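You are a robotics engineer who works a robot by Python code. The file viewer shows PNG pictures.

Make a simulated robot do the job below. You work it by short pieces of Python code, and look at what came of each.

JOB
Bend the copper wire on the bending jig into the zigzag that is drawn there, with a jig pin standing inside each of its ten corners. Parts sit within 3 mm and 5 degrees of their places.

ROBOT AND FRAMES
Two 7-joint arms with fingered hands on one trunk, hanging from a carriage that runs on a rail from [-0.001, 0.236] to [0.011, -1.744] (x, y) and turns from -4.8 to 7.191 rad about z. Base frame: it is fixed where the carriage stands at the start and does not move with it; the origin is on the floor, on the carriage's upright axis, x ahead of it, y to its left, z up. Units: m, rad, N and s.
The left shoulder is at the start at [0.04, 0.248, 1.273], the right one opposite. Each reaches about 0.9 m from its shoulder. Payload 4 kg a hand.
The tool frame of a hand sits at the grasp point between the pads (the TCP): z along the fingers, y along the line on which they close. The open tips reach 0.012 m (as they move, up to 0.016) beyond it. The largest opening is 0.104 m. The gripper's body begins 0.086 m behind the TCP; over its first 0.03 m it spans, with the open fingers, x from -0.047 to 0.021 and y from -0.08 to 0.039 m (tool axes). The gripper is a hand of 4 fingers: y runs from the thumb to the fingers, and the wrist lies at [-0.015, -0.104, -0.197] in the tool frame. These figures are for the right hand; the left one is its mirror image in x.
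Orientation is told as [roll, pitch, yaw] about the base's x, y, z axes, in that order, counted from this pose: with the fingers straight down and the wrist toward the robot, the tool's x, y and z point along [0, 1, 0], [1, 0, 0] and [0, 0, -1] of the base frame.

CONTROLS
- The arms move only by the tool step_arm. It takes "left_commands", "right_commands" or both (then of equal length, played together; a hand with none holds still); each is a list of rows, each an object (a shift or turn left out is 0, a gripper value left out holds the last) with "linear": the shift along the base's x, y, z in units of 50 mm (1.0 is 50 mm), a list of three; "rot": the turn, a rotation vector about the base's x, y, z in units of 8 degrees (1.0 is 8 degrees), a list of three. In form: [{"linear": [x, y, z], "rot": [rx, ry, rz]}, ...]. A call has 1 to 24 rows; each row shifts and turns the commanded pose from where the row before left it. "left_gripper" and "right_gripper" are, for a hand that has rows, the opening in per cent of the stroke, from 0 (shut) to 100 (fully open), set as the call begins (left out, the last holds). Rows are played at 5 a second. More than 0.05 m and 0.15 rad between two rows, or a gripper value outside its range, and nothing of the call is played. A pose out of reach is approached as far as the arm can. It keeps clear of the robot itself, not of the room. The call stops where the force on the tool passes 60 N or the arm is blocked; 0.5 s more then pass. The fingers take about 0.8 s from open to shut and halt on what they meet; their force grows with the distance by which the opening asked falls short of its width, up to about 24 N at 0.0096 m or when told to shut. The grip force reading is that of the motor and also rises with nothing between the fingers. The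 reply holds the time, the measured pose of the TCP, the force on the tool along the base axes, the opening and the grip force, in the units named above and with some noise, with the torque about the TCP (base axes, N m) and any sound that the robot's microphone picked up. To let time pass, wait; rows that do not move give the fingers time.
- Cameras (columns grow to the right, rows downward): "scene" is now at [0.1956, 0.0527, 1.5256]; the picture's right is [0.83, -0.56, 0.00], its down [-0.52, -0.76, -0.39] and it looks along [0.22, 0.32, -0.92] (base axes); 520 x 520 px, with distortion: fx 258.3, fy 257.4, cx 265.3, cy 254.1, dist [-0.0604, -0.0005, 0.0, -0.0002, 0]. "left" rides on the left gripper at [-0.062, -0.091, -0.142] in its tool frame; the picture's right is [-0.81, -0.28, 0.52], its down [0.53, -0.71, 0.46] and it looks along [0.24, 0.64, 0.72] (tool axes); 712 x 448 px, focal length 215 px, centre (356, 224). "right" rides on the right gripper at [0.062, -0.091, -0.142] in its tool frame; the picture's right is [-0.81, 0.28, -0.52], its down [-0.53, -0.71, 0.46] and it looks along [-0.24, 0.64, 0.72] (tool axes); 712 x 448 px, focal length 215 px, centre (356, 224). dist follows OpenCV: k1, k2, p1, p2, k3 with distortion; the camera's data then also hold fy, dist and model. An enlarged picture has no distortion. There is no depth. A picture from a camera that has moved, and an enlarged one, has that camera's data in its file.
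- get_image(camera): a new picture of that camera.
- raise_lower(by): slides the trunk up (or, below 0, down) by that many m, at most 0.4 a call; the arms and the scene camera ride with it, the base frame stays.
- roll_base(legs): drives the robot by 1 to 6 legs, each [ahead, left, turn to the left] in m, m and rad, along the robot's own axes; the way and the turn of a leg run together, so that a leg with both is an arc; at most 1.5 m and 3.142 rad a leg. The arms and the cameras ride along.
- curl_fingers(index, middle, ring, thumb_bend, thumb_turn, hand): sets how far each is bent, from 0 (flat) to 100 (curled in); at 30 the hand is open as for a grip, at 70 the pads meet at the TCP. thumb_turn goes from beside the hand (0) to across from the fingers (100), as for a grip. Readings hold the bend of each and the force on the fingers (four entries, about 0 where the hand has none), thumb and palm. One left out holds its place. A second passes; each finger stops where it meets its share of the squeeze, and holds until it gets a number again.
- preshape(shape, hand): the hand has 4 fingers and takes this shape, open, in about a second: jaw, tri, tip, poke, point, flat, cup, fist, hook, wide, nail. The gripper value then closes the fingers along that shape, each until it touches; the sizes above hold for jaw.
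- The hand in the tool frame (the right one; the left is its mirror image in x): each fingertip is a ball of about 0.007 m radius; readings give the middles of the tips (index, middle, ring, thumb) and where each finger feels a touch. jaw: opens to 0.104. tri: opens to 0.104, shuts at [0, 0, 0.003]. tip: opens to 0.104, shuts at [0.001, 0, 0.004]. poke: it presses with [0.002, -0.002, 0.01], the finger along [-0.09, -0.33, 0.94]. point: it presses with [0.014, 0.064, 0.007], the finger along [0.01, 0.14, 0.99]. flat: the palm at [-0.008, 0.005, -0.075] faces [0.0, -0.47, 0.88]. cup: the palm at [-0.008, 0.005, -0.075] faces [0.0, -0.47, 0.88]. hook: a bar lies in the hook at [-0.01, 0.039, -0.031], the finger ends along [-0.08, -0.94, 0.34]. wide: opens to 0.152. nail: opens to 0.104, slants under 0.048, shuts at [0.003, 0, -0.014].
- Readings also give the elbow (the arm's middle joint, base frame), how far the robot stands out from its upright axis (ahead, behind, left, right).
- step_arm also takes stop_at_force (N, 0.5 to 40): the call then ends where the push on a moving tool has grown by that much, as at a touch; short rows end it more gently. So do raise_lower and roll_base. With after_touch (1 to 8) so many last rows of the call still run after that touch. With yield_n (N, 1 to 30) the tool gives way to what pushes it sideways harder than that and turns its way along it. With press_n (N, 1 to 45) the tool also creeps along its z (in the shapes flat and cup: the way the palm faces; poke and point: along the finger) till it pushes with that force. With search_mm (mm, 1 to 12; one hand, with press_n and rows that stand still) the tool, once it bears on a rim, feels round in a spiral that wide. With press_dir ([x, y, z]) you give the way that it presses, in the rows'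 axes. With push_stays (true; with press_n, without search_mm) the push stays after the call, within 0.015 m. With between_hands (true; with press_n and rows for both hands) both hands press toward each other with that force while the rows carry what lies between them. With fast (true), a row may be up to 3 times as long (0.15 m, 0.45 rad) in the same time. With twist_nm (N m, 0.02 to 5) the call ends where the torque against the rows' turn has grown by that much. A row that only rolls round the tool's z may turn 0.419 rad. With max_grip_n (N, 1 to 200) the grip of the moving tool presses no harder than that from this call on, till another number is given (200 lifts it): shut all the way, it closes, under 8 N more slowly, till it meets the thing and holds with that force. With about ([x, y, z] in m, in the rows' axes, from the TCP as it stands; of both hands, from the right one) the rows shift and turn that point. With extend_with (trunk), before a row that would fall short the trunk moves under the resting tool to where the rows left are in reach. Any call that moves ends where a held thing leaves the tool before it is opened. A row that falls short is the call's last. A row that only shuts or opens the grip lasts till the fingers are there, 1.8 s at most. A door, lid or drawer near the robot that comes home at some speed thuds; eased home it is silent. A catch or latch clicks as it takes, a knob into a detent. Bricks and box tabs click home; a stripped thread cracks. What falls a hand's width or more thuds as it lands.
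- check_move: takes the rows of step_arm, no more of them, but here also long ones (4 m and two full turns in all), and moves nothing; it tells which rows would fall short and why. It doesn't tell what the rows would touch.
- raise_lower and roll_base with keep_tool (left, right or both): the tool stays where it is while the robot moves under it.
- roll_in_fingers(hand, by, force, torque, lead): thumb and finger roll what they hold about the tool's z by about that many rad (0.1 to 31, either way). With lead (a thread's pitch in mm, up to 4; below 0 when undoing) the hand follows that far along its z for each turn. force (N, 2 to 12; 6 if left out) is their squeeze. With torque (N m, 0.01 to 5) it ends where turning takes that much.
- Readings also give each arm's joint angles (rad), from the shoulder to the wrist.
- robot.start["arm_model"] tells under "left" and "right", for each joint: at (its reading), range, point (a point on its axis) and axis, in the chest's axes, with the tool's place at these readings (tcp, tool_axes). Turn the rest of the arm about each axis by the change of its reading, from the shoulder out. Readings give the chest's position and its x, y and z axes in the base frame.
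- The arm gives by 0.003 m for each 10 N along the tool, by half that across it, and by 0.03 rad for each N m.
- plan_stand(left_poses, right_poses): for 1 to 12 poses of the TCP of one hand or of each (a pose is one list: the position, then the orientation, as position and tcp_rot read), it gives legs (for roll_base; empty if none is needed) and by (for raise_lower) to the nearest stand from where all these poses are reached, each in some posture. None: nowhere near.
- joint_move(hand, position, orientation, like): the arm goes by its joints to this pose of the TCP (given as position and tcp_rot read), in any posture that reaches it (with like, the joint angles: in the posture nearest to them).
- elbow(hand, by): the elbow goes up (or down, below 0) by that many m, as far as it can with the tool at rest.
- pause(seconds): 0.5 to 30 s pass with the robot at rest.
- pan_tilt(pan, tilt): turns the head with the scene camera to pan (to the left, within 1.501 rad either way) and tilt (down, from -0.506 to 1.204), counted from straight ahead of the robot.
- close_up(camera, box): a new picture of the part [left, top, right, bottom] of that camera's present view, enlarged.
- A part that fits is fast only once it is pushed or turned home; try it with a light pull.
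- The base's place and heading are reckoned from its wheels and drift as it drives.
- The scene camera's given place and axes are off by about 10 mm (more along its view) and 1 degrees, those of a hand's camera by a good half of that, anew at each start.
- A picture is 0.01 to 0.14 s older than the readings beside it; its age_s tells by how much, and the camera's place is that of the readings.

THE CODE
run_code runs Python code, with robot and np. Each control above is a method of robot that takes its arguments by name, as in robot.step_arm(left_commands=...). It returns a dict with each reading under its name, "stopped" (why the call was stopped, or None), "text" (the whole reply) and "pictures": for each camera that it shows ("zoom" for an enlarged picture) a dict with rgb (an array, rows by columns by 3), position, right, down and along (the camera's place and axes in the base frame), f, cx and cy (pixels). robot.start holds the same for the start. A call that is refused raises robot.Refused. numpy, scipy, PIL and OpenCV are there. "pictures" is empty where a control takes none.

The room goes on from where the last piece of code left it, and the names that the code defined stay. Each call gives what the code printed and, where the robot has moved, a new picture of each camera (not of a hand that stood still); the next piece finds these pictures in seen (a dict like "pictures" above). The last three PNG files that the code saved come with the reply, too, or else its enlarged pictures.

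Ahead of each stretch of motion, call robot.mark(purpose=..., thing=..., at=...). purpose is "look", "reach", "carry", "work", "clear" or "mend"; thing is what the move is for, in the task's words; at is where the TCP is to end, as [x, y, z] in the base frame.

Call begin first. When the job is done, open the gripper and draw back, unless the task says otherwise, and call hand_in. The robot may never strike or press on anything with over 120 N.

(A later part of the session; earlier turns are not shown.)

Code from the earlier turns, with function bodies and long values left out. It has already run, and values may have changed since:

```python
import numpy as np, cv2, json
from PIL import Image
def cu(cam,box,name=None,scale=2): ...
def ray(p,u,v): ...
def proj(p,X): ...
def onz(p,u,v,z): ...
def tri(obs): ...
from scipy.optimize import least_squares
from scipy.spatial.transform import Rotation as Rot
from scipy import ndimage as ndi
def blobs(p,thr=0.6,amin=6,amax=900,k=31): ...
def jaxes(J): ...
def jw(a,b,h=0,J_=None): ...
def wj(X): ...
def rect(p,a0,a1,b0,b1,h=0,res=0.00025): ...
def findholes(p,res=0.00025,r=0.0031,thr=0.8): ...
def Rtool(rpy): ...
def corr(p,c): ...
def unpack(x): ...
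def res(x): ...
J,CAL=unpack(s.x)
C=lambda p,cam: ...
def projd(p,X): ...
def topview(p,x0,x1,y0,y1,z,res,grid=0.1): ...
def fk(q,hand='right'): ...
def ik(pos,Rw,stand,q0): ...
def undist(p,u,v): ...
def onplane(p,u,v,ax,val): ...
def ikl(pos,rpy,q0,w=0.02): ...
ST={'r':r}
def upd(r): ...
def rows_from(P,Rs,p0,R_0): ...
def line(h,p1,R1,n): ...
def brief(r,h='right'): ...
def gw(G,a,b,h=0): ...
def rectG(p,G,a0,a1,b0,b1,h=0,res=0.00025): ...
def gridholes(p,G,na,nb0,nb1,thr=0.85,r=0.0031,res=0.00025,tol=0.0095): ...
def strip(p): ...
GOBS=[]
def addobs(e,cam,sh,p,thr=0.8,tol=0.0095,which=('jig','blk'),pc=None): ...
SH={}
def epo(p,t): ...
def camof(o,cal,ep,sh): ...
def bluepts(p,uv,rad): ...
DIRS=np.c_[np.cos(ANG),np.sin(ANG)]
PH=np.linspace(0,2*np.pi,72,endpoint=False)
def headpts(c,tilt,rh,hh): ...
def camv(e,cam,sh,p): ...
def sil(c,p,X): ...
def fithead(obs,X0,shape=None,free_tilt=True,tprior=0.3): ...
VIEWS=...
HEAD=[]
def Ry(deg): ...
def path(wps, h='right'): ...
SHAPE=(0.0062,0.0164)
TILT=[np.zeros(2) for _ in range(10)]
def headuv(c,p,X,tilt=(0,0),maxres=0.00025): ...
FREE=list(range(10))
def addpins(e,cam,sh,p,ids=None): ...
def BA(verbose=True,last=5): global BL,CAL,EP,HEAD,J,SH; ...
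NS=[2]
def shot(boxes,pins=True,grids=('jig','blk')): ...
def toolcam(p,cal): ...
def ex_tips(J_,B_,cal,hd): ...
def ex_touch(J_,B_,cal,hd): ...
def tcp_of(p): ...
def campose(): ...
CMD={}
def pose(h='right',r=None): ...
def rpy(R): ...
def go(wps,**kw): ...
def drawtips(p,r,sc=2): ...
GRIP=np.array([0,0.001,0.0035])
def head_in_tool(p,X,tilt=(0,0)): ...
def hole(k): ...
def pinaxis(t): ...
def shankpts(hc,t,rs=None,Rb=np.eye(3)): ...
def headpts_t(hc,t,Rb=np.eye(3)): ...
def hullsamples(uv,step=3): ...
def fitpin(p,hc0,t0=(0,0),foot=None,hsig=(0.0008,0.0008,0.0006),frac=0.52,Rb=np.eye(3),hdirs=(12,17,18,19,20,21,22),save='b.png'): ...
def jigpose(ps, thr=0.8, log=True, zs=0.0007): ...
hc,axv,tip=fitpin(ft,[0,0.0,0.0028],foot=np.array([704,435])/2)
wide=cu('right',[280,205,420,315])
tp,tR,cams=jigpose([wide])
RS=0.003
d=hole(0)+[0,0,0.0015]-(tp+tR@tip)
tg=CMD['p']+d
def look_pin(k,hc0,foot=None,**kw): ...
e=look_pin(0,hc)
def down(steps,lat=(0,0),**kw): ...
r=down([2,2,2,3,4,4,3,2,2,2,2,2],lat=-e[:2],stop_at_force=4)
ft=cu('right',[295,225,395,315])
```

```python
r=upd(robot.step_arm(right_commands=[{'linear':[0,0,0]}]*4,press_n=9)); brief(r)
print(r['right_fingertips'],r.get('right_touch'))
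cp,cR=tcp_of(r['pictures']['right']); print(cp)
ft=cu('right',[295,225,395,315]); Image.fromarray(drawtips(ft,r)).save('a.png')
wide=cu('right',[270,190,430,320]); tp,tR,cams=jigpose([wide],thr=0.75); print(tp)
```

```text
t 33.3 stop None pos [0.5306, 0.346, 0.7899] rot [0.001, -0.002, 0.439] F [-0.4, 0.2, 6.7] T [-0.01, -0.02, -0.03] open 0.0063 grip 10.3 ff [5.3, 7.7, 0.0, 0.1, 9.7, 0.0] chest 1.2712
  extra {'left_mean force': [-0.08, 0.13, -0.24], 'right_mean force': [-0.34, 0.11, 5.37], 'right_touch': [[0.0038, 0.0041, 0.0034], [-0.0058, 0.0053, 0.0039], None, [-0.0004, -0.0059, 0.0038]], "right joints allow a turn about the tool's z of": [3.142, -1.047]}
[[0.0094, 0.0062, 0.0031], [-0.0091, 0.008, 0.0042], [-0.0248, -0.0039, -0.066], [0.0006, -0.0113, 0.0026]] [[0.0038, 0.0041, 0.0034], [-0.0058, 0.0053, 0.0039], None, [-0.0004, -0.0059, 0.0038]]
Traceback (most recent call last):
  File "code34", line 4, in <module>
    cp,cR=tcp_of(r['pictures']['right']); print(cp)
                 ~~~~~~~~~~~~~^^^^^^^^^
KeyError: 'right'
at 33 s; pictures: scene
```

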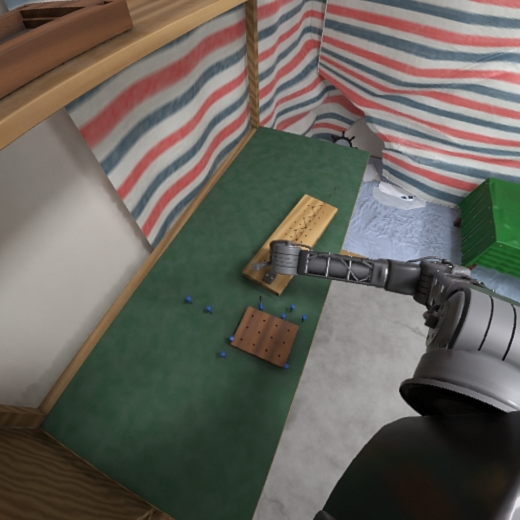

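```python
cp,cR=campose(); print(cp,CMD['p'])
BA()
def wireline(c,p,h,a0,a1):
    im=rectG(dict(c,rgb=p['rgb']),J,a0,a1,-0.02,0.01,h,0.0001).astype(np.float32)
    s=((im[:,:,0]-im[:,:,1])/(im.sum(2)+30)).mean(1); s=s-np.median(s); w=np.clip(s-0.35*s.max(),0,None); b=0.01-np.arange(len(s))*0.0001
    return (w*b).sum()/w.sum()
for nm,(e_,cam,sh,p),a0,a1 in [('0r',VIEWS[2],0.01,0.06),('0l',VIEWS[4],0.01,0.06),('1r',VIEWS[10],0.01,0.06),('0s',VIEWS[0],0.01,0.06),('0r far',VIEWS[3],0.25,0.31),('0l far',VIEWS[5],0.25,0.31),('2s far',VIEWS[13],0.25,0.31)]:
    c=camv(e_,cam,sh,p); print(nm,sh,[round(wireline(c,p,h,a0,a1)*1000,2) for h in(0.003,0.004,0.005,0.006)])
e_,cam,sh,p=VIEWS[3]; c=dict(camv(e_,cam,sh,p),rgb=p['rgb'])
e_,cam,sh,p=VIEWS[2]; c2=dict(camv(e_,cam,sh,p),rgb=p['rgb'])
def gridov(im,a0,b1,res,step=0.01):
    im=im.copy()
    for a in np.arange(np.ceil(a0/step)*step,a0+im.shape[1]*res,step):
        for b in np.arange(np.floor(b1/step)*step,b1-im.shape[0]*res,-step): cv2.circle(im,(int(round((a-a0)/res)),int(round((b1-b)/res))),1,(255,255,255),-1)
    return im
Image.fromarray(np.vstack([gridov(rectG(c2,J,-0.02,0.12,-0.015,0.035,0,0.0001),-0.02,0.035,0.0001),gridov(rectG(c,J,0.23,0.37,-0.015,0.035,0,0.0001)[:,:1400],0.23,0.035,0.0001)])).save('a.png')
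Image.fromarray(np.vstack([gridov(rectG(c2,J,-0.02,0.12,-0.015,0.005,0.005,0.0001),-0.02,0.005,0.0001),gridov(rectG(c,J,0.23,0.37,-0.015,0.005,0.005,0.0001)[:,:1400],0.23,0.005,0.0001)])).save('b.png')
```

```text
[0.5287276  0.34869016 0.78920411] [0.52852893 0.34702579 0.79172551]
J [ 0.52754  0.34882  0.7708  -0.18354  0.0354   0.0221 ] sd mm [0.99 0.69 1.32 2.66 0.08 0.05] headz 0.7819
scene [ -0.32  -4.11 -11.48   1.48   2.8   10.98] sd [1.16 1.05 2.02 1.32 1.71 2.65]
right [ 0.09  4.99  5.77  0.92  2.08 -0.81] sd [0.59 0.67 1.38 1.55 1.42 2.02]
rms 0.47 {'2s': [0.2, 0.0, -0.3, -0.5, 0.4, 0.1], '3r': [0.5, -0.1, -0.7, 0.7, -0.2, 0.3], '4r': [-1.4, -0.1, -0.1, 0.2, -0.4, -0.6], '5r': [0.4, -0.8, 0.2, 0.3, 0.1, -0.1], '6r': [0.2, 0.2, 0.2, -0.1, 0.1, -0.0]}
0r 0r [np.float64(-5.41), np.float64(-5.96), np.float64(-6.49), np.float64(-7.03)]
0l 0l [np.float64(-6.46), np.float64(-6.44), np.float64(-6.41), np.float64(-6.39)]
1r 1r [np.float64(-3.21), np.float64(-5.09), np.float64(-6.95), np.float64(-8.83)]
0s 0s [np.float64(-5.45), np.float64(-5.91), np.float64(-6.36), np.float64(-6.82)]
0r far 0r [np.float64(-5.38), np.float64(-5.92), np.float64(-6.46), np.float64(-7.0)]
0l far 0l [np.float64(-6.42), np.float64(-6.39), np.float64(-6.37), np.float64(-6.35)]
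2s far 2s [np.float64(-5.78), np.float64(-6.06), np.float64(-6.34), np.float64(-6.61)]
at 33 s; pictures: a.png, b.png
```

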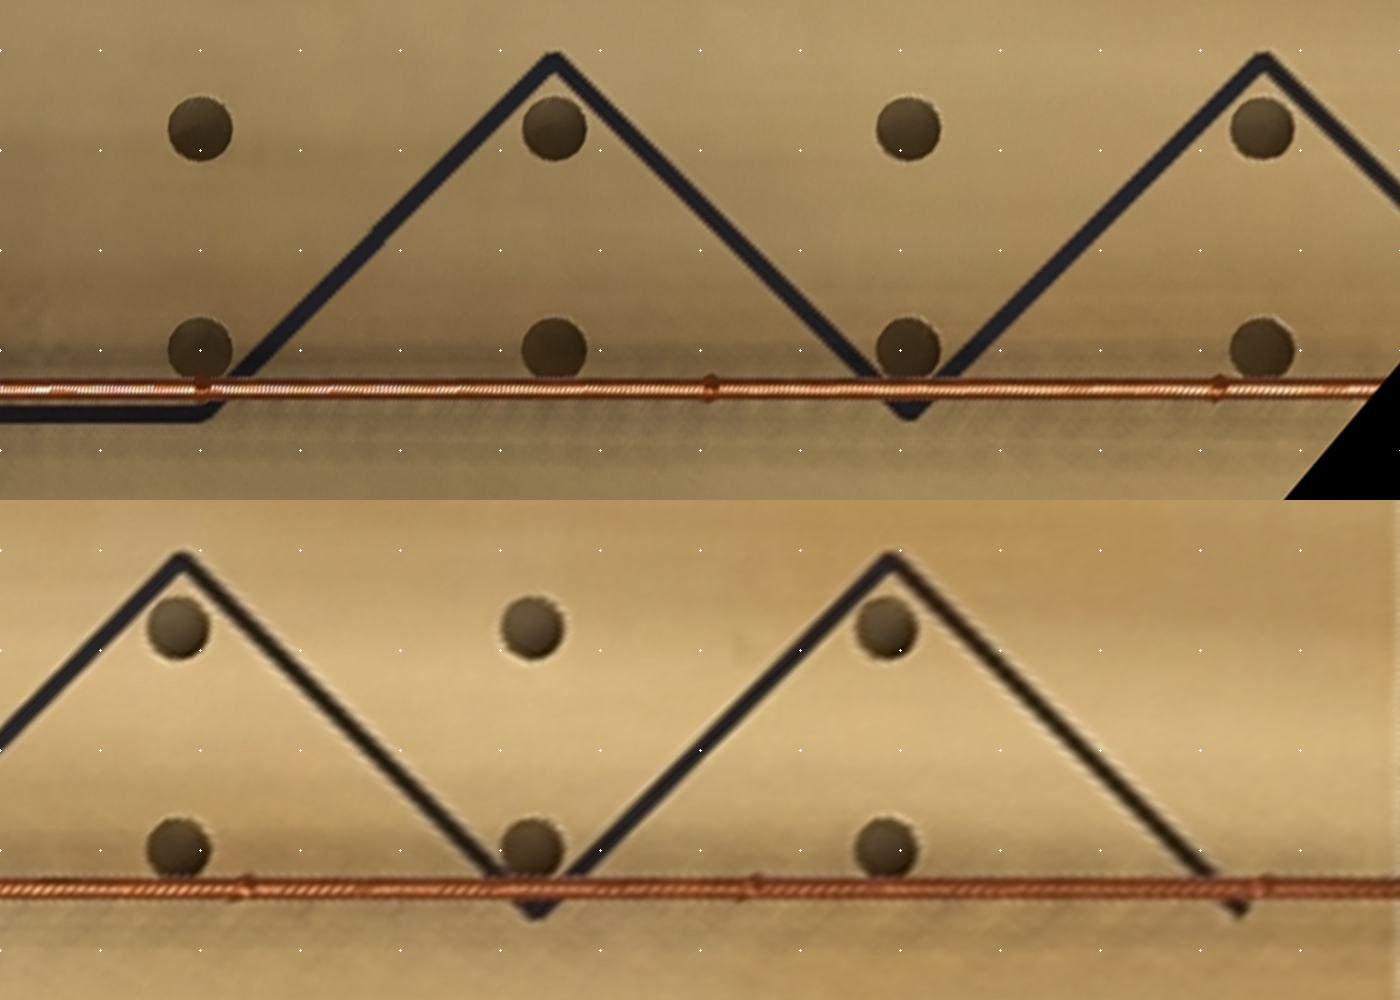

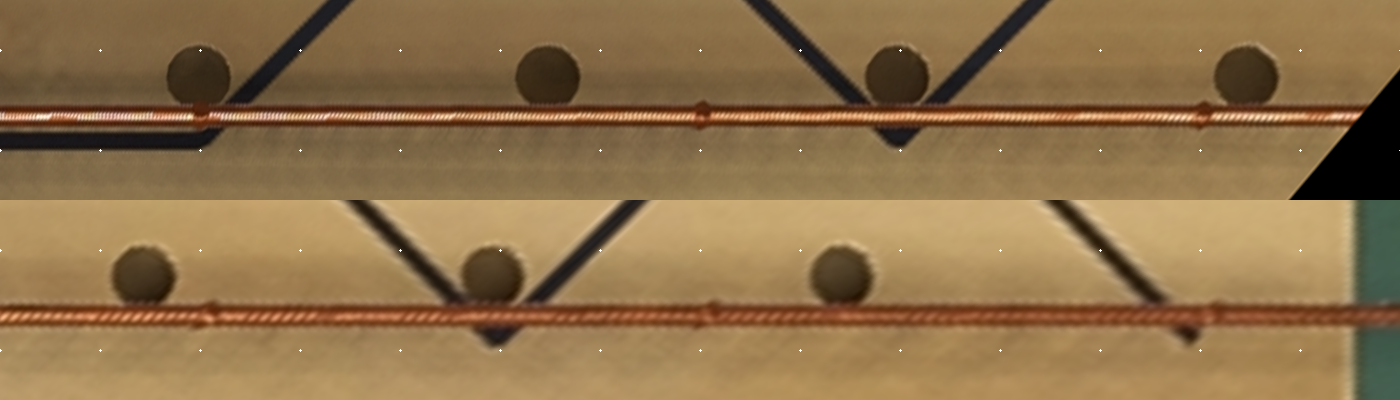

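```python
def corner(k): return np.array([k*J['pa'],-0.0065 if k%2==0 else J['pb']+0.0066])
BALLS=np.array([[0.009,0.0205,0.004],[-0.009,0.020,0.004],[0.0,-0.022,0.003]]); DEFF=0.0075; ZP=0.0125
def pushpose(Cc,phi,s,yaw,rt,back=0.0,z=None,balls=None):
    # TCP so that the foremost fingertip touches a wire that leaves corner Cc at phi (deg, jig axes); s=+1 pushes left
    f=np.radians(phi); u=np.array([np.cos(f),np.sin(f)]); n=s*np.array([-u[1],u[0]]); R=Ry(yaw); ex,ey=jaxes(J)
    B=(BALLS if balls is None else balls)@R.T; B=np.c_[B@ex,B@ey]
    ab=Cc+rt*u-n*((B@n).max()+DEFF+back)
    return jw(ab[0],ab[1],ZP if z is None else z),R
OFF=np.array([-0.0005,0.0012,0.0])   # true minus commanded
CMD['p'][2]=0.7880
s0,Rs0=pushpose(corner(0),0,1,25,0.066,back=0.005); s0=s0-OFF
robot.mark(purpose='reach',thing='copper wire beyond corner 1',at=[float(v) for v in s0])
p0_=CMD['p'].copy()
r=go([(p0_+[0,0,0.002],CMD['R'],2),(p0_+[0.002,-0.002,0.026],Rs0,2),(s0+[-0.006,0.004,0.026],Rs0,3),(s0,Rs0,3),(s0,Rs0,1)],right_gripper=24)
print(r['right_fingertips'])
wide=cu('right',[200,170,420,380],'a.png'); tp,tR,cams=jigpose([wide],thr=0.75); print('true-cmd',np.round((tp-CMD['p'])*1000,1),'height',(tp-J['o'])[2])
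```

```text
t 36.5 stop None pos [0.5858, 0.2973, 0.7825] rot [0.004, 0.002, 0.441] F [0.3, -0.5, 1.5] T [-0.03, 0.05, 0.01] open 0.0234 grip 0.0 ff [0.1, 0.0, 0.1, 0.0, 1.6, 0.1] chest 1.2717
  extra {'right_touch': [None, None, None, [0.0021, -0.0242, 0.0115]], "right joints allow a turn about the tool's z of": [1.396, -1.047]}
   cam-cmd mm [ 0.2  1.3 -1.4] mrad [2.2 0.5 2.1] read-cmd [-0.2 -0.7 -0.8]
[[0.0094, 0.019, 0.004], [-0.0096, 0.0196, 0.0041], [-0.0264, -0.007, -0.0555], [0.0004, -0.021, 0.0038]]
jigpose holes [10] shift [-1.  -0.2  0.2 -0.8  0.3  0.1] rms 0.41
true-cmd [-0.8  1.1 -1.2] height 0.01133444811772677
at 36 s; pictures: scene, right, a.png
```

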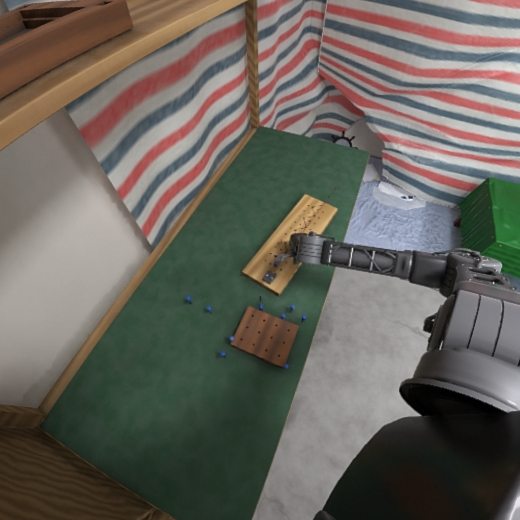

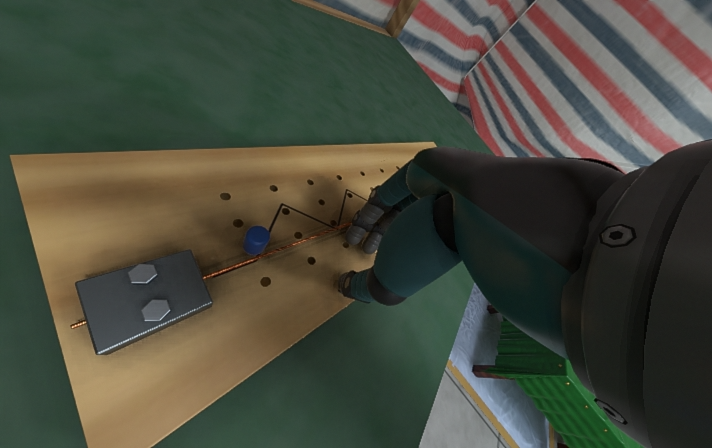

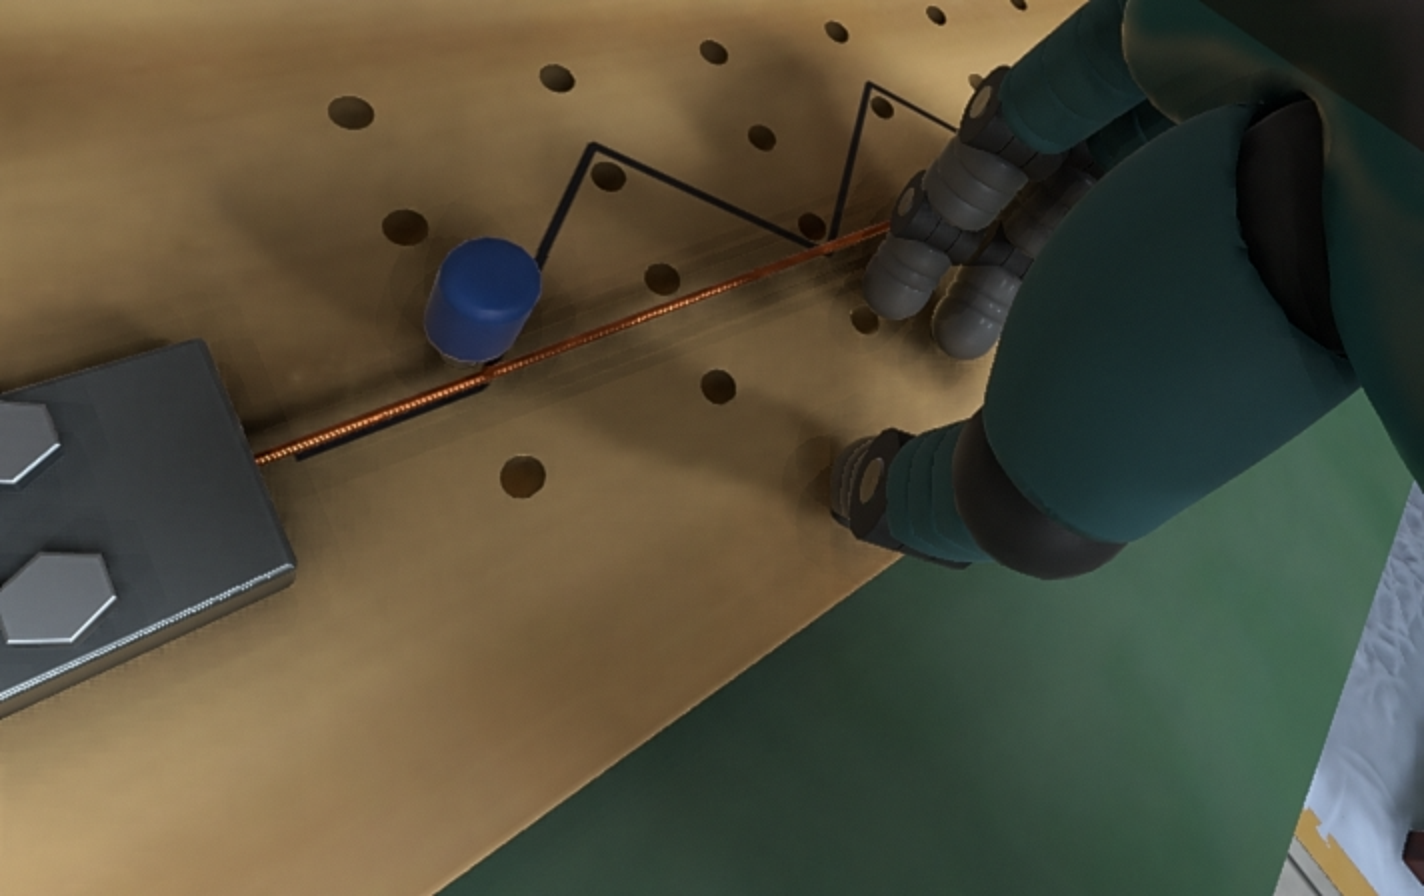

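```python
BALLS=np.array([[0.0094,0.0195,0.004],[-0.0094,0.0196,0.004],[0.0003,-0.0212,0.0035]]); ZP=0.0128
OFF=np.array([-0.0008,0.0011,-0.0012])
def play(P,Rs,**kw):
    rows=rows_from(P,Rs,CMD['p'],CMD['R'])
    r=upd(robot.step_arm(right_commands=rows,**kw)); brief(r)
    CMD['p'],CMD['R']=np.array(P[-1],float),Rs[-1]
    p=r['pictures'].get('right'); cp,cR=tcp_of(p) if p else campose(); ST['cp']=(cp,cR)
    print('   cam-cmd mm',np.round((cp-CMD['p'])*1000,1),'mrad',np.round(Rot.from_matrix(cR@CMD['R'].T).as_rotvec()*1000,1))
    return r
def sweep(k,phis,yaws,rt=0.066,backs=None,**kw):
    s=1 if k%2==0 else -1; backs=backs or [0]*len(phis)
    W=[pushpose(corner(k),f,s,y,rt,b) for f,y,b in zip(phis,yaws,backs)]
    return play([w[0]-OFF for w in W],[w[1] for w in W],**kw)
robot.mark(purpose='work',thing='copper wire round pin 1',at=[float(v) for v in pushpose(corner(0),50,1,50,0.066)[0]])
r=sweep(0,[0,5,12,19,25,25],[25,27,31,35,38,38])
print(r['right_fingertips'])
wide=cu('right',[200,130,440,340],'a.png'); tp,tR,cams=jigpose([wide],thr=0.75); print('true-cmd',np.round((tp-CMD['p'])*1000,1),'height',(tp-J['o'])[2])
def scene_top(save='b.png',box=(235,170,365,300),a0=-0.06,a1=0.42,b0=-0.15,b1=0.2):
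    p=cu('scene',list(box)); c=corr(p,CAL['scene']+SH['2s']); im=rectG(c,J,a0,a1,b0,b1,0.005,0.0004); Image.fromarray(im).save(save); return p
sp=scene_top()
```

```text
t 37.9 stop None pos [0.5972, 0.3344, 0.7834] rot [-0.004, 0.005, 0.664] F [-1.1, -0.9, 1.1] T [0.02, 0.03, 0.02] open 0.024 grip 0.2 ff [1.6, 0.0, 0.0, 0.0, 0.0, 0.0] chest 1.2717
  extra {'right_touch': [[0.0137, 0.0255, 0.007], None, None, None], "right joints allow a turn about the tool's z of": [3.142, -0.698]}
   cam-cmd mm [-0.9  1.9 -1.6] mrad [-5.3  0.7  0.2]
[[0.0093, 0.0198, 0.0044], [-0.0096, 0.0196, 0.0041], [-0.0264, -0.007, -0.0555], [0.0004, -0.021, 0.0038]]
jigpose holes [7] shift [ 0.7 -0.7 -0.5 -0.9  0.2 -0.5] rms 0.53
true-cmd [-0.2  1.2 -2.1] height 0.011913528177813104
at 38 s; pictures: scene, right, a.png, b.png
```

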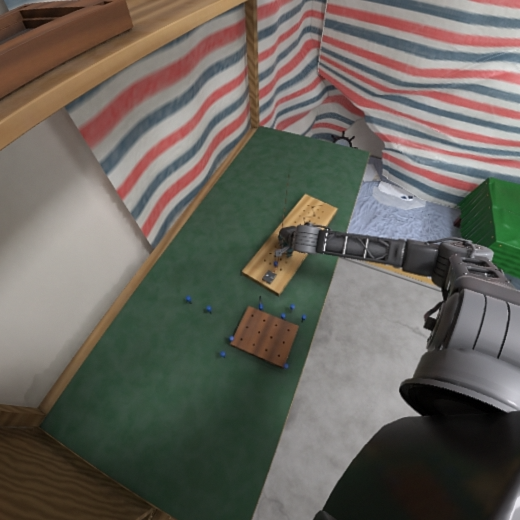

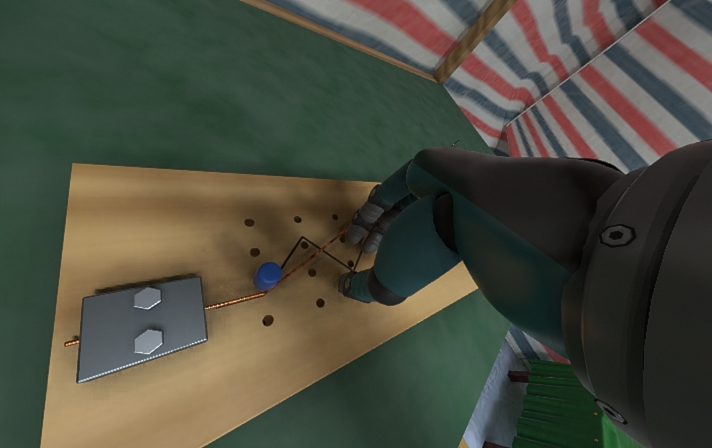

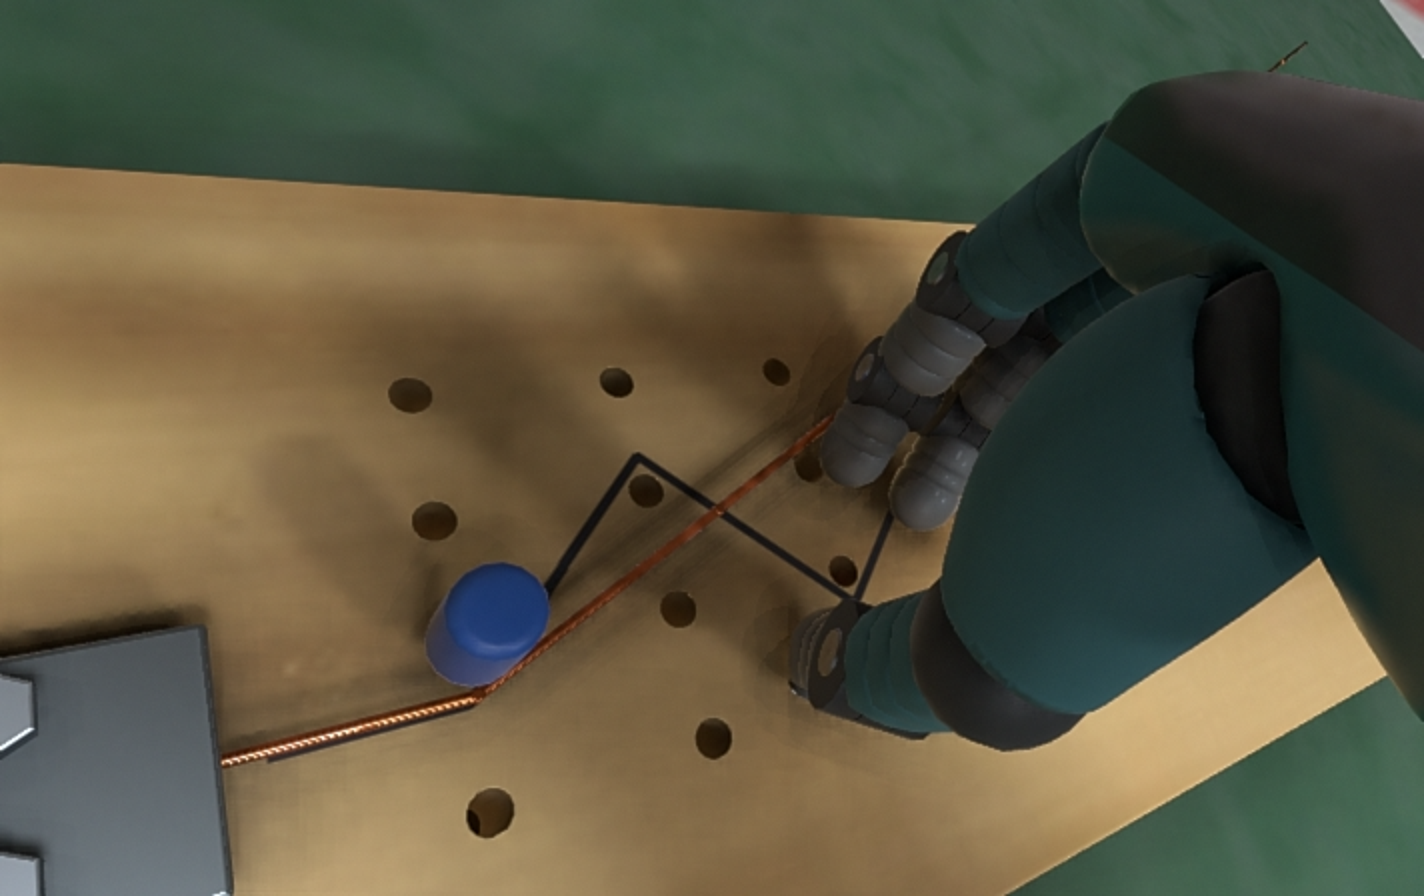

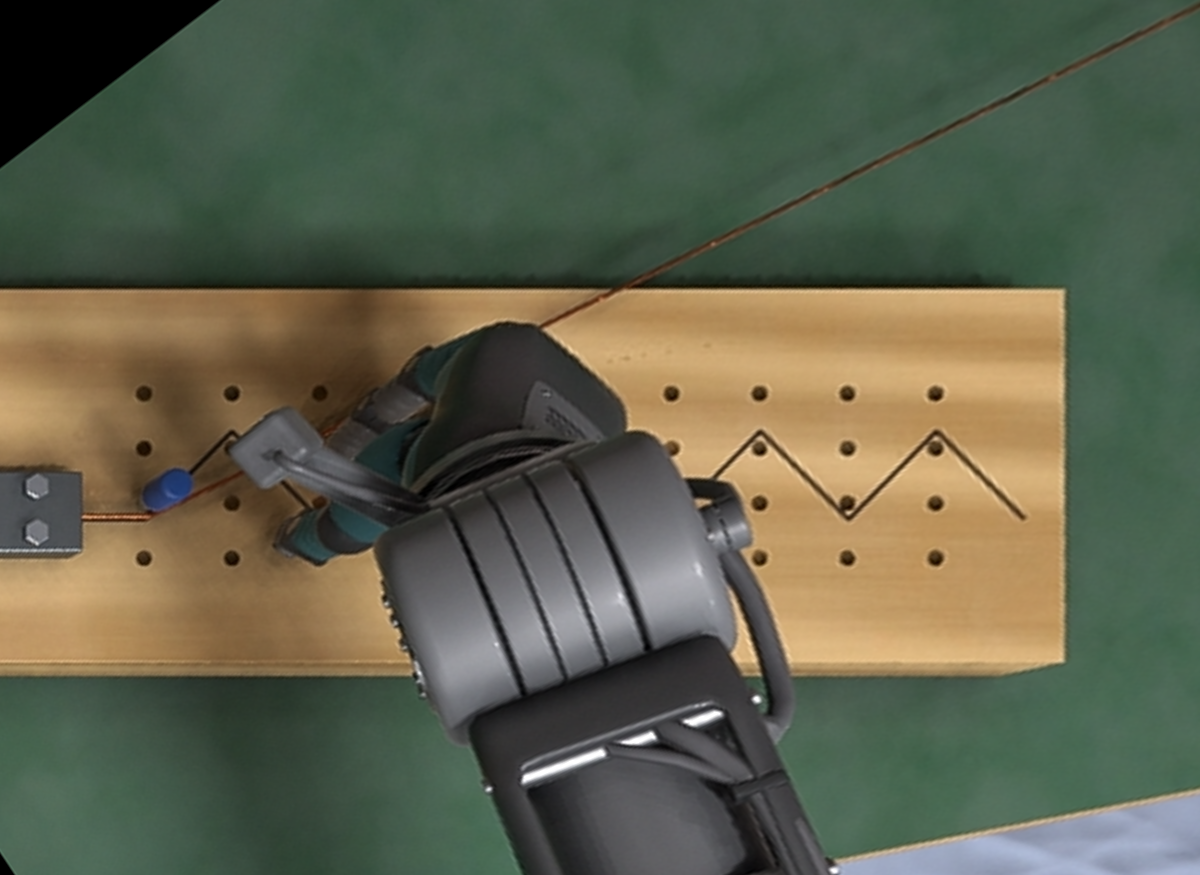

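```python
def wireangle(c,rgb,Cc,phi0,r0,r1,span=14,step=0.002):
    # centre of the copper line across the radius, for radii r0..r1 about Cc; returns fitted points
    pts=[]
    for rr in np.arange(r0,r1,step):
        w=max(0.004,rr*np.radians(span)); t=np.arange(-w,w,0.0001); f=np.radians(phi0); u=np.array([np.cos(f),np.sin(f)]); n=np.array([-u[1],u[0]])
        ab=Cc+np.outer(t,n)[None]+(rr+np.array([-0.0006,0,0.0006]))[:,None,None]*u
        uv=projd(c,jw(ab[...,0].ravel(),ab[...,1].ravel(),np.full(ab[...,0].size,0.0049))).reshape(3,-1,2)
        v=cv2.remap(rgb,uv[...,0].astype(np.float32),uv[...,1].astype(np.float32),cv2.INTER_LINEAR).astype(np.float32).mean(0)
        s=(v[:,0]-v[:,1])/(v.sum(1)+30); s=ndi.uniform_filter1d(s,10); bg=ndi.median_filter(s,61,mode='nearest'); d=s-bg; i=d.argmax()
        if d[i]<0.03 or s[i]<0.06: continue
        lo=i;hi=i
        while lo>0 and d[lo-1]>0.5*d[i]: lo-=1
        while hi<len(d)-1 and d[hi+1]>0.5*d[i]: hi+=1
        if not 8<hi-lo<36: continue
        pts.append(Cc+rr*u+n*0.5*(t[lo]+t[hi]))
    pts=np.array(pts)
    if len(pts)<4: return None
    best=None
    for i in range(len(pts)):
        for j in range(i+2,len(pts),max(1,len(pts)//15)):
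            d=pts[j]-pts[i]; d/=np.linalg.norm(d); m=np.abs((pts-pts[i])@[-d[1],d[0]])<0.0005
            if best is None or m.sum()>best.sum(): best=m
    q=pts[best]; mu=q.mean(0); d=np.linalg.svd(q-mu)[2][0]; d*=np.sign(d[0]); 
    return dict(ang=round(float(np.degrees(np.arctan2(d[1],d[0]))),2),from_corner=round(float(np.degrees(np.arctan2(*(mu-Cc)[::-1]))),2),off=round(float((mu-Cc)@[-d[1],d[0]])*1000,2),n=int(best.sum()),r=round(float(np.linalg.norm(mu-Cc))*1000))
def scam(p): return corr(p,CAL['scene']+SH['2s'])
print('loaded link',wireangle(cams[0],wide['rgb'],corner(0),25,0.008,0.048),'tail',wireangle(scam(sp),sp['rgb'],corner(0),26,0.2,0.45,4,0.005))
r=sweep(0,[30,37,43,47,47,47,47],[41,45,49,52,52,52,52],backs=[0,0,0,0,0,0.008,0.008])
wide=cu('right',[200,130,440,380],'a.png'); tp,tR,cams=jigpose([wide],thr=0.75); print('true-cmd',np.round((tp-CMD['p'])*1000,1),'height',(tp-J['o'])[2])
sp=scene_top(box=(215,165,345,295),b0=-0.08,b1=0.27)
print('link',wireangle(cams[0],wide['rgb'],corner(0),45,0.008,0.048),'tail',wireangle(scam(sp),sp['rgb'],corner(0),45,0.15,0.45,8,0.005))
```

```text
loaded link {'ang': 25.59, 'from_corner': 25.2, 'off': -0.19, 'n': 20, 'r': 27} tail {'ang': 26.03, 'from_corner': 25.93, 'off': -0.47, 'n': 25, 'r': 283}
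t 39.7 stop None pos [0.5976, 0.3562, 0.7829] rot [-0.002, 0.002, 0.908] F [0.2, 0.2, 0.2] T [-0.01, -0.04, -0.01] open 0.024 grip 0.0 ff [0.0, 0.0, 0.0, 0.0, 0.0, 0.0] chest 1.2711
  extra {"right joints allow a turn about the tool's z of": [3.316, -0.524]}
   cam-cmd mm [-0.9  2.9 -2.2] mrad [-1.4  0.1  0.2]
jigpose holes [14] shift [ 0.4 -1.1 -0.1 -0.9 -1.6 -0.5] rms 0.43
true-cmd [-0.5  1.8 -2.3] height 0.01173585577208891
link {'ang': 46.54, 'from_corner': 46.23, 'off': -0.17, 'n': 15, 'r': 32} tail {'ang': 48.09, 'from_corner': 47.86, 'off': -1.25, 'n': 29, 'r': 307}
at 40 s; pictures: scene, right, a.png, b.png
```

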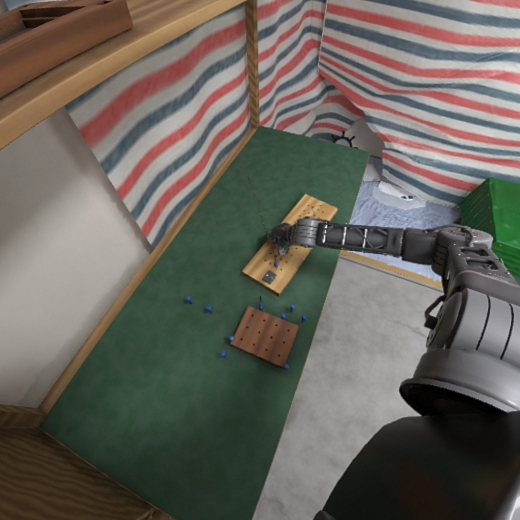

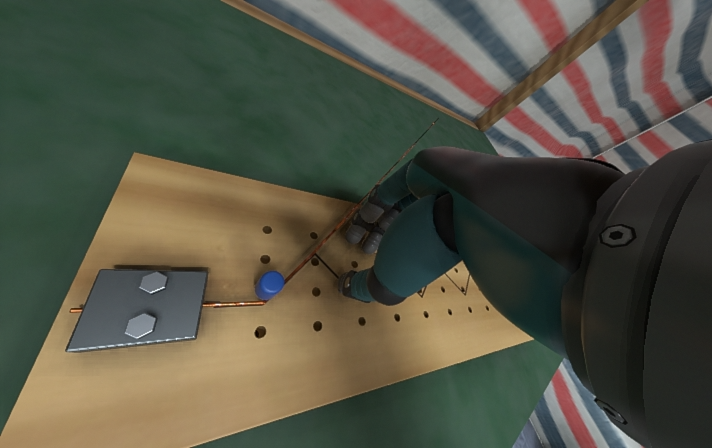

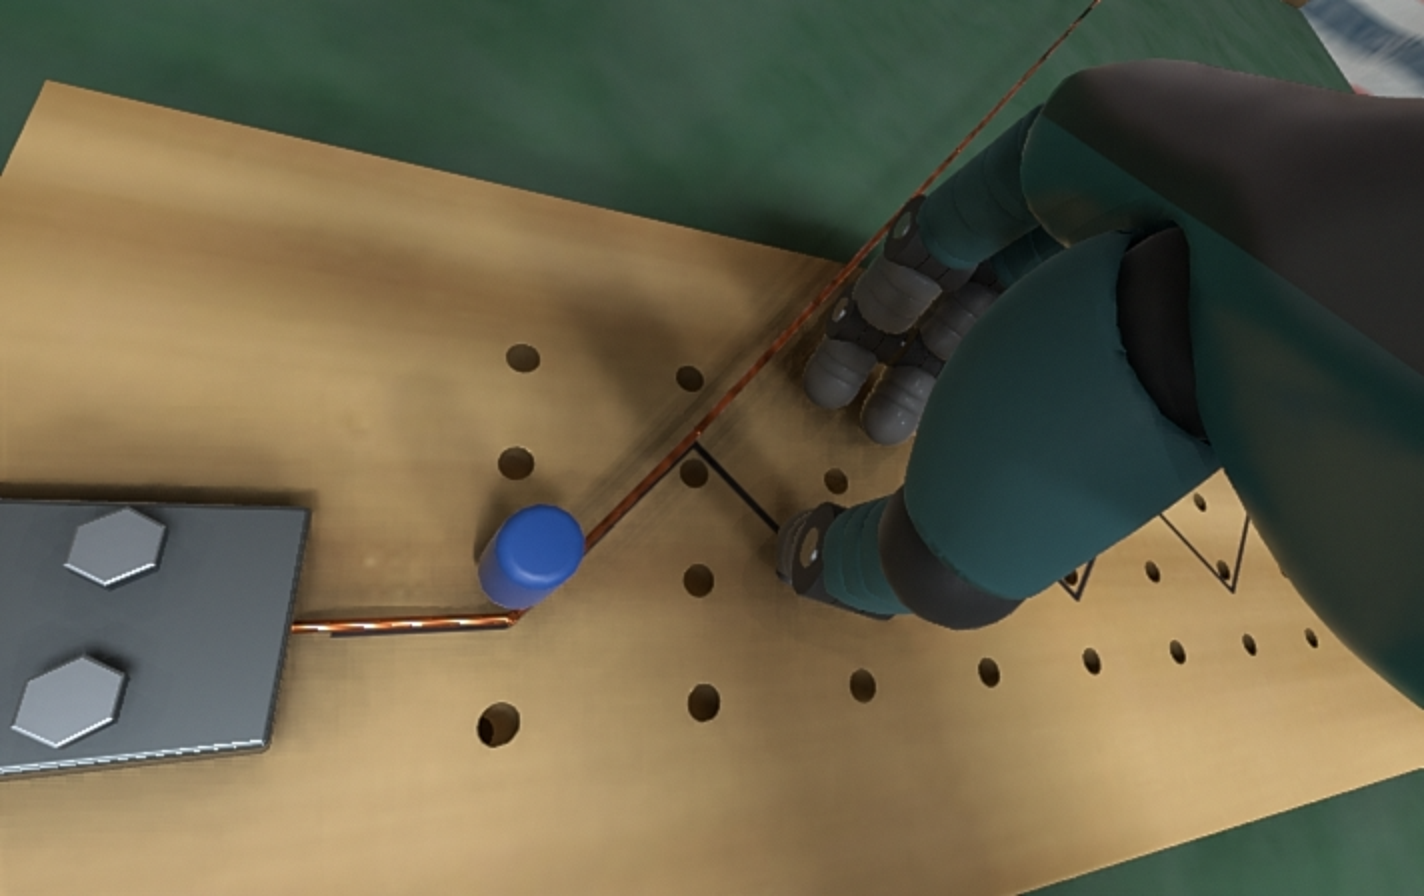

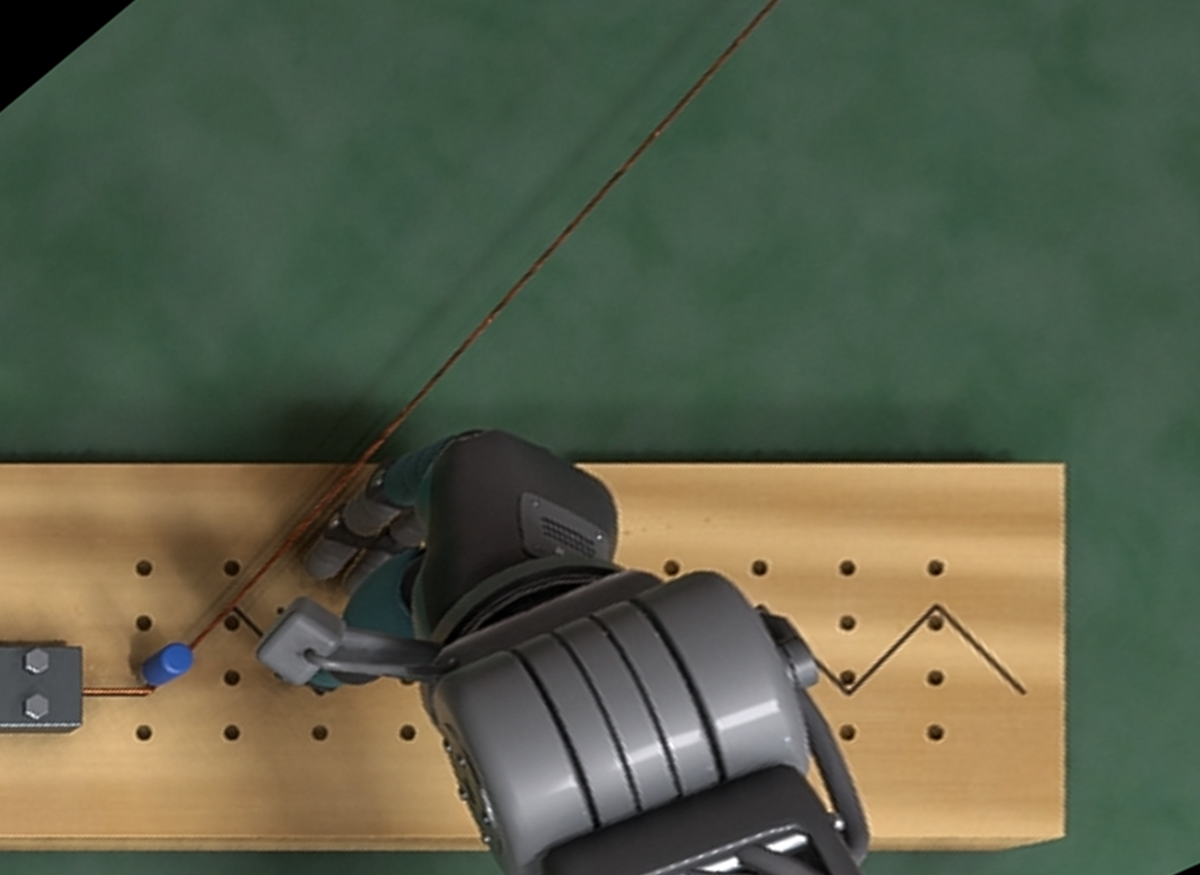

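```python
OFF=tp-CMD['p']
def chk(wps):
    t=robot.check_move(right_commands=path(wps))['text'].split('\n')[0]
    if 'every row' not in t: print('CHECK:',t); return False
    return True
def reach_pin(i,yaw,k,n=None,via=None,Rg=None):
    Rg=Ry(yaw) if Rg is None else Rg; tg=HEAD[i]-Rg@GRIP-OFF; p0_=CMD['p'].copy()
    robot.mark(purpose='reach',thing='jig pin for corner %d'%(k+1),at=[float(v) for v in tg+OFF])
    d=tg-p0_; d[2]=0; L=np.linalg.norm(d); u=d/L
    a=p0_+0.004*u; a[2]=0.822-OFF[2]; b=tg-0.012*u+[0,0,0.042]; c=tg+[0,0,0.02]
    dyaw=np.linalg.norm(Rot.from_matrix(Rg@CMD['R'].T).as_rotvec())
    n=n or int(max(np.ceil(L/0.036),np.ceil(dyaw/0.1),2))
    wps=[(a,CMD['R'],2),(b,Rg,n),(c,Rg,1),(tg,Rg,2),(tg,Rg,1)]
    if not chk(wps): return None
    r=go(wps,right_gripper=30)
    ft=cu('right',[305,215,395,305]); o=head_in_tool(ft,HEAD[i],TILT[i]); ST['hit']=o
    print('head in tool',None if o is None else [np.round(v*1000,1) for v in o])
    Image.fromarray(drawtips(ft,r)[100:800,300:1200]).save('a.png'); return r
r=reach_pin(7,22,1)
```

```text
t 42.5 stop None pos [0.4067, 0.2403, 0.7863] rot [-0.001, 0.003, 0.389] F [-0.3, 0.1, -0.6] T [-0.01, -0.02, -0.02] open 0.0292 grip 0.0 ff [0.0, 0.1, 0.0, 0.0, 0.0, 0.0] chest 1.2714
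  extra {"right joints allow a turn about the tool's z of": [1.222, -1.222]}
   cam-cmd mm [-0.1  0.1 -3.1] mrad [-1.9  2.   7. ] read-cmd [ 0.8 -0.9 -1.4]
head in tool [array([2.5, 0.5, 2.6]), array([2.3, 0.9, 3.2]), array([405.4, 243.8, 781.9])]
at 43 s; pictures: scene, right, a.png
```

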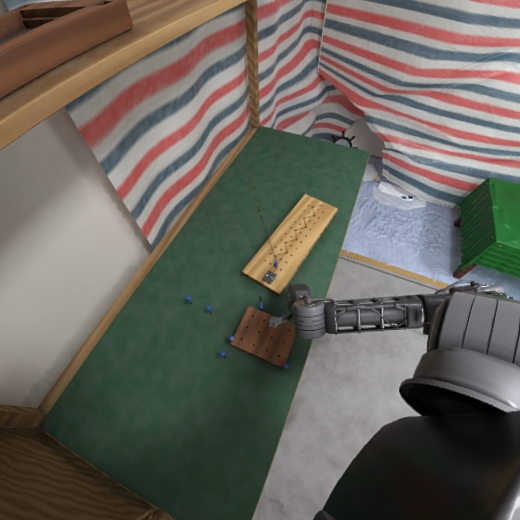

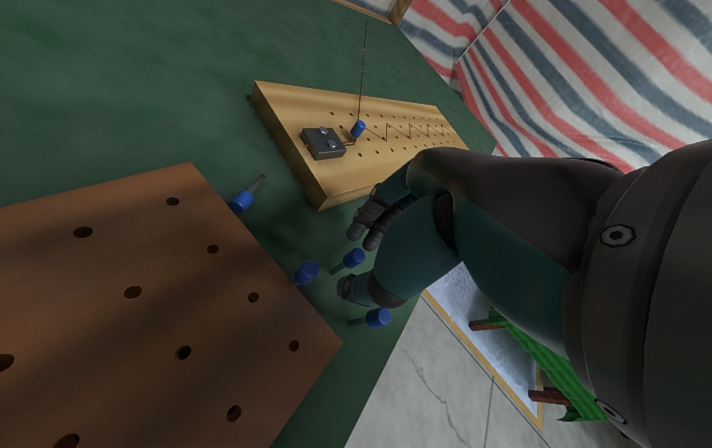

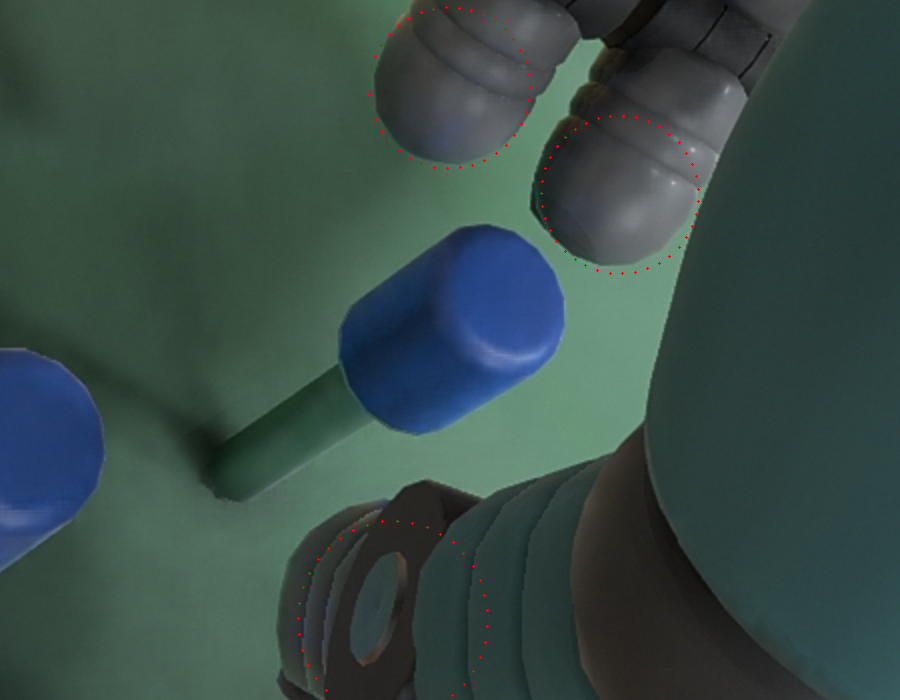

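```python
def grasp(i):
    o=ST['hit']; h=0.5*(o[0]+o[1]); d=h-np.array([-0.0001,0.0004,0.003])
    if abs(d[2])<0.0008: d[2]=0
    ST['hz']=h[2]-d[2]; tg=CMD['p']+CMD['R']@d
    r=go([(tg,CMD['R'],1),(tg,CMD['R'],4)],right_gripper=0,max_grip_n=7)
    ff=r['right_finger forces']; ok=ff[4]>1.5 and min(ff[0],ff[1])>0.5 and r['right_opening']>0.003
    print('touch',r.get('right_touch'),'ok',ok)
    if ok and i in FREE: FREE.remove(i)
    return ok
def carry(k,yaw=25,n=None,**kw):
    Ri=Ry(yaw); hv=hole(k)+[0,0,0.009]-Ri@np.array([0,0,0.04+ST['hz']])-OFF; p0_=CMD['p'].copy()
    robot.mark(purpose='carry',thing='jig pin for corner %d'%(k+1),at=[float(v) for v in hole(k)+[0,0,0.021]])
    d=hv-p0_; d[2]=0; L=np.linalg.norm(d); u=d/L; zt=0.850-OFF[2]
    a=p0_+[0,0,0.022]; b=p0_+0.012*u; b[2]=zt; c=hv-0.014*u; c[2]=zt
    dyaw=np.linalg.norm(Rot.from_matrix(Ri@CMD['R'].T).as_rotvec())
    n=n or int(max(np.ceil((L-0.026)/0.036),np.ceil(dyaw/0.1),2))
    wps=[(a,CMD['R'],2),(b,CMD['R'],2),(c,Ri,n),(hv+[0,0,0.006],Ri,2),(hv,Ri,1),(hv,Ri,1)]
    if not chk(wps): return None
    r=go(wps,max_grip_n=10,**kw); print('touch',r.get('right_touch'))
    return look_pin(k,[0,0,ST['hz']])
if grasp(7): e=carry(1)
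```

```text
t 44.0 stop None pos [0.4047, 0.2417, 0.7853] rot [-0.001, 0.003, 0.389] F [0.3, -0.5, 0.1] T [-0.01, -0.03, -0.03] open 0.0022 grip 4.8 ff [1.9, 3.4, 0.1, 0.1, 4.3, 0.0] chest 1.2714
  extra {'left_mean force': [0.02, -0.12, 0.28], 'right_mean force': [0.01, 0.11, 0.38], 'right_touch': [[0.0034, 0.0053, 0.0038], [-0.0047, 0.0075, 0.0051], None, [-0.0006, -0.0047, 0.0044]], "right joints allow a turn about the tool's z of": [1.222, -2.443]}
   cam-cmd mm [-1.  -0.1 -3.2] mrad [-1.7  1.7  5.4] read-cmd [-0.6 -1.9 -2.4]
touch [[0.0034, 0.0053, 0.0038], [-0.0047, 0.0075, 0.0051], None, [-0.0006, -0.0047, 0.0044]] ok False
at 44 s; pictures: scene, right
```

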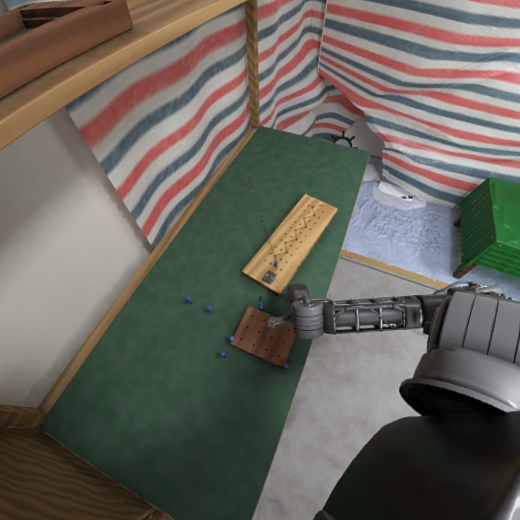

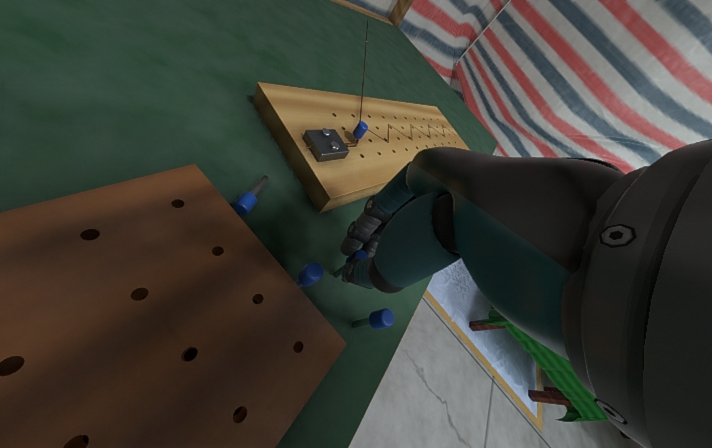

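```python
def grasp(i,target=(-0.0001,0.0004,0.003)):
    o=ST['hit']; h=0.5*(o[0]+o[1]); d=h-np.array(target)
    if abs(d[2])<0.0008: d[2]=0
    ST['hz']=h[2]-d[2]; tg=CMD['p']+CMD['R']@d
    r=go([(tg,CMD['R'],1),(tg,CMD['R'],4)],right_gripper=0,max_grip_n=7)
    t=r.get('right_touch') or [None]*4
    ok=all(t[j] is not None for j in(0,1,3)) and 0.5*(t[0][1]+t[1][1])-t[3][1]>0.0075 and max(t[j][2] for j in(0,1,3))<0.007
    print('touch',t,'ok',ok)
    if ok and i in FREE: FREE.remove(i)
    return ok
FREE.remove(7)
e=carry(1)
```

```text
t 47.0 stop None pos [0.5673, 0.3605, 0.8224] rot [0.002, 0.001, 0.435] F [-0.1, -0.3, 1.1] T [0.02, 0.02, 0.01] open 0.0003 grip 7.0 ff [3.2, 6.3, 0.0, 0.0, 7.0, 0.1] chest 1.2716
  extra {'right_touch': [[0.0047, 0.0047, 0.0041], [-0.0057, 0.0068, 0.0051], None, [0.0001, -0.0042, 0.0042]], "right joints allow a turn about the tool's z of": [1.047, -1.047]}
   cam-cmd mm [-1.2 -0.7 -2.4] mrad [ 0.7  2.9 -0.8] read-cmd [ 0.4 -1.8 -2.6]
touch [[0.0047, 0.0047, 0.0041], [-0.0057, 0.0068, 0.0051], None, [0.0001, -0.0042, 0.0042]]
jigpose holes [5] shift [ 0.5  0.8 -0.1  0.   0.1 -0.3] rms 0.26
pin head [-0.83  0.85  2.6 ] tilt [ 0.5 -2.2] tip [-0.48 -0.71 42.57] rs 2.93 rms 5.27
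tip-hole world mm [-0.82 -2.46  9.11] axis deg [-2.4 -0.4] true-cmd [-0.8  0.  -2.5]
at 47 s; pictures: scene, right, b.png
```

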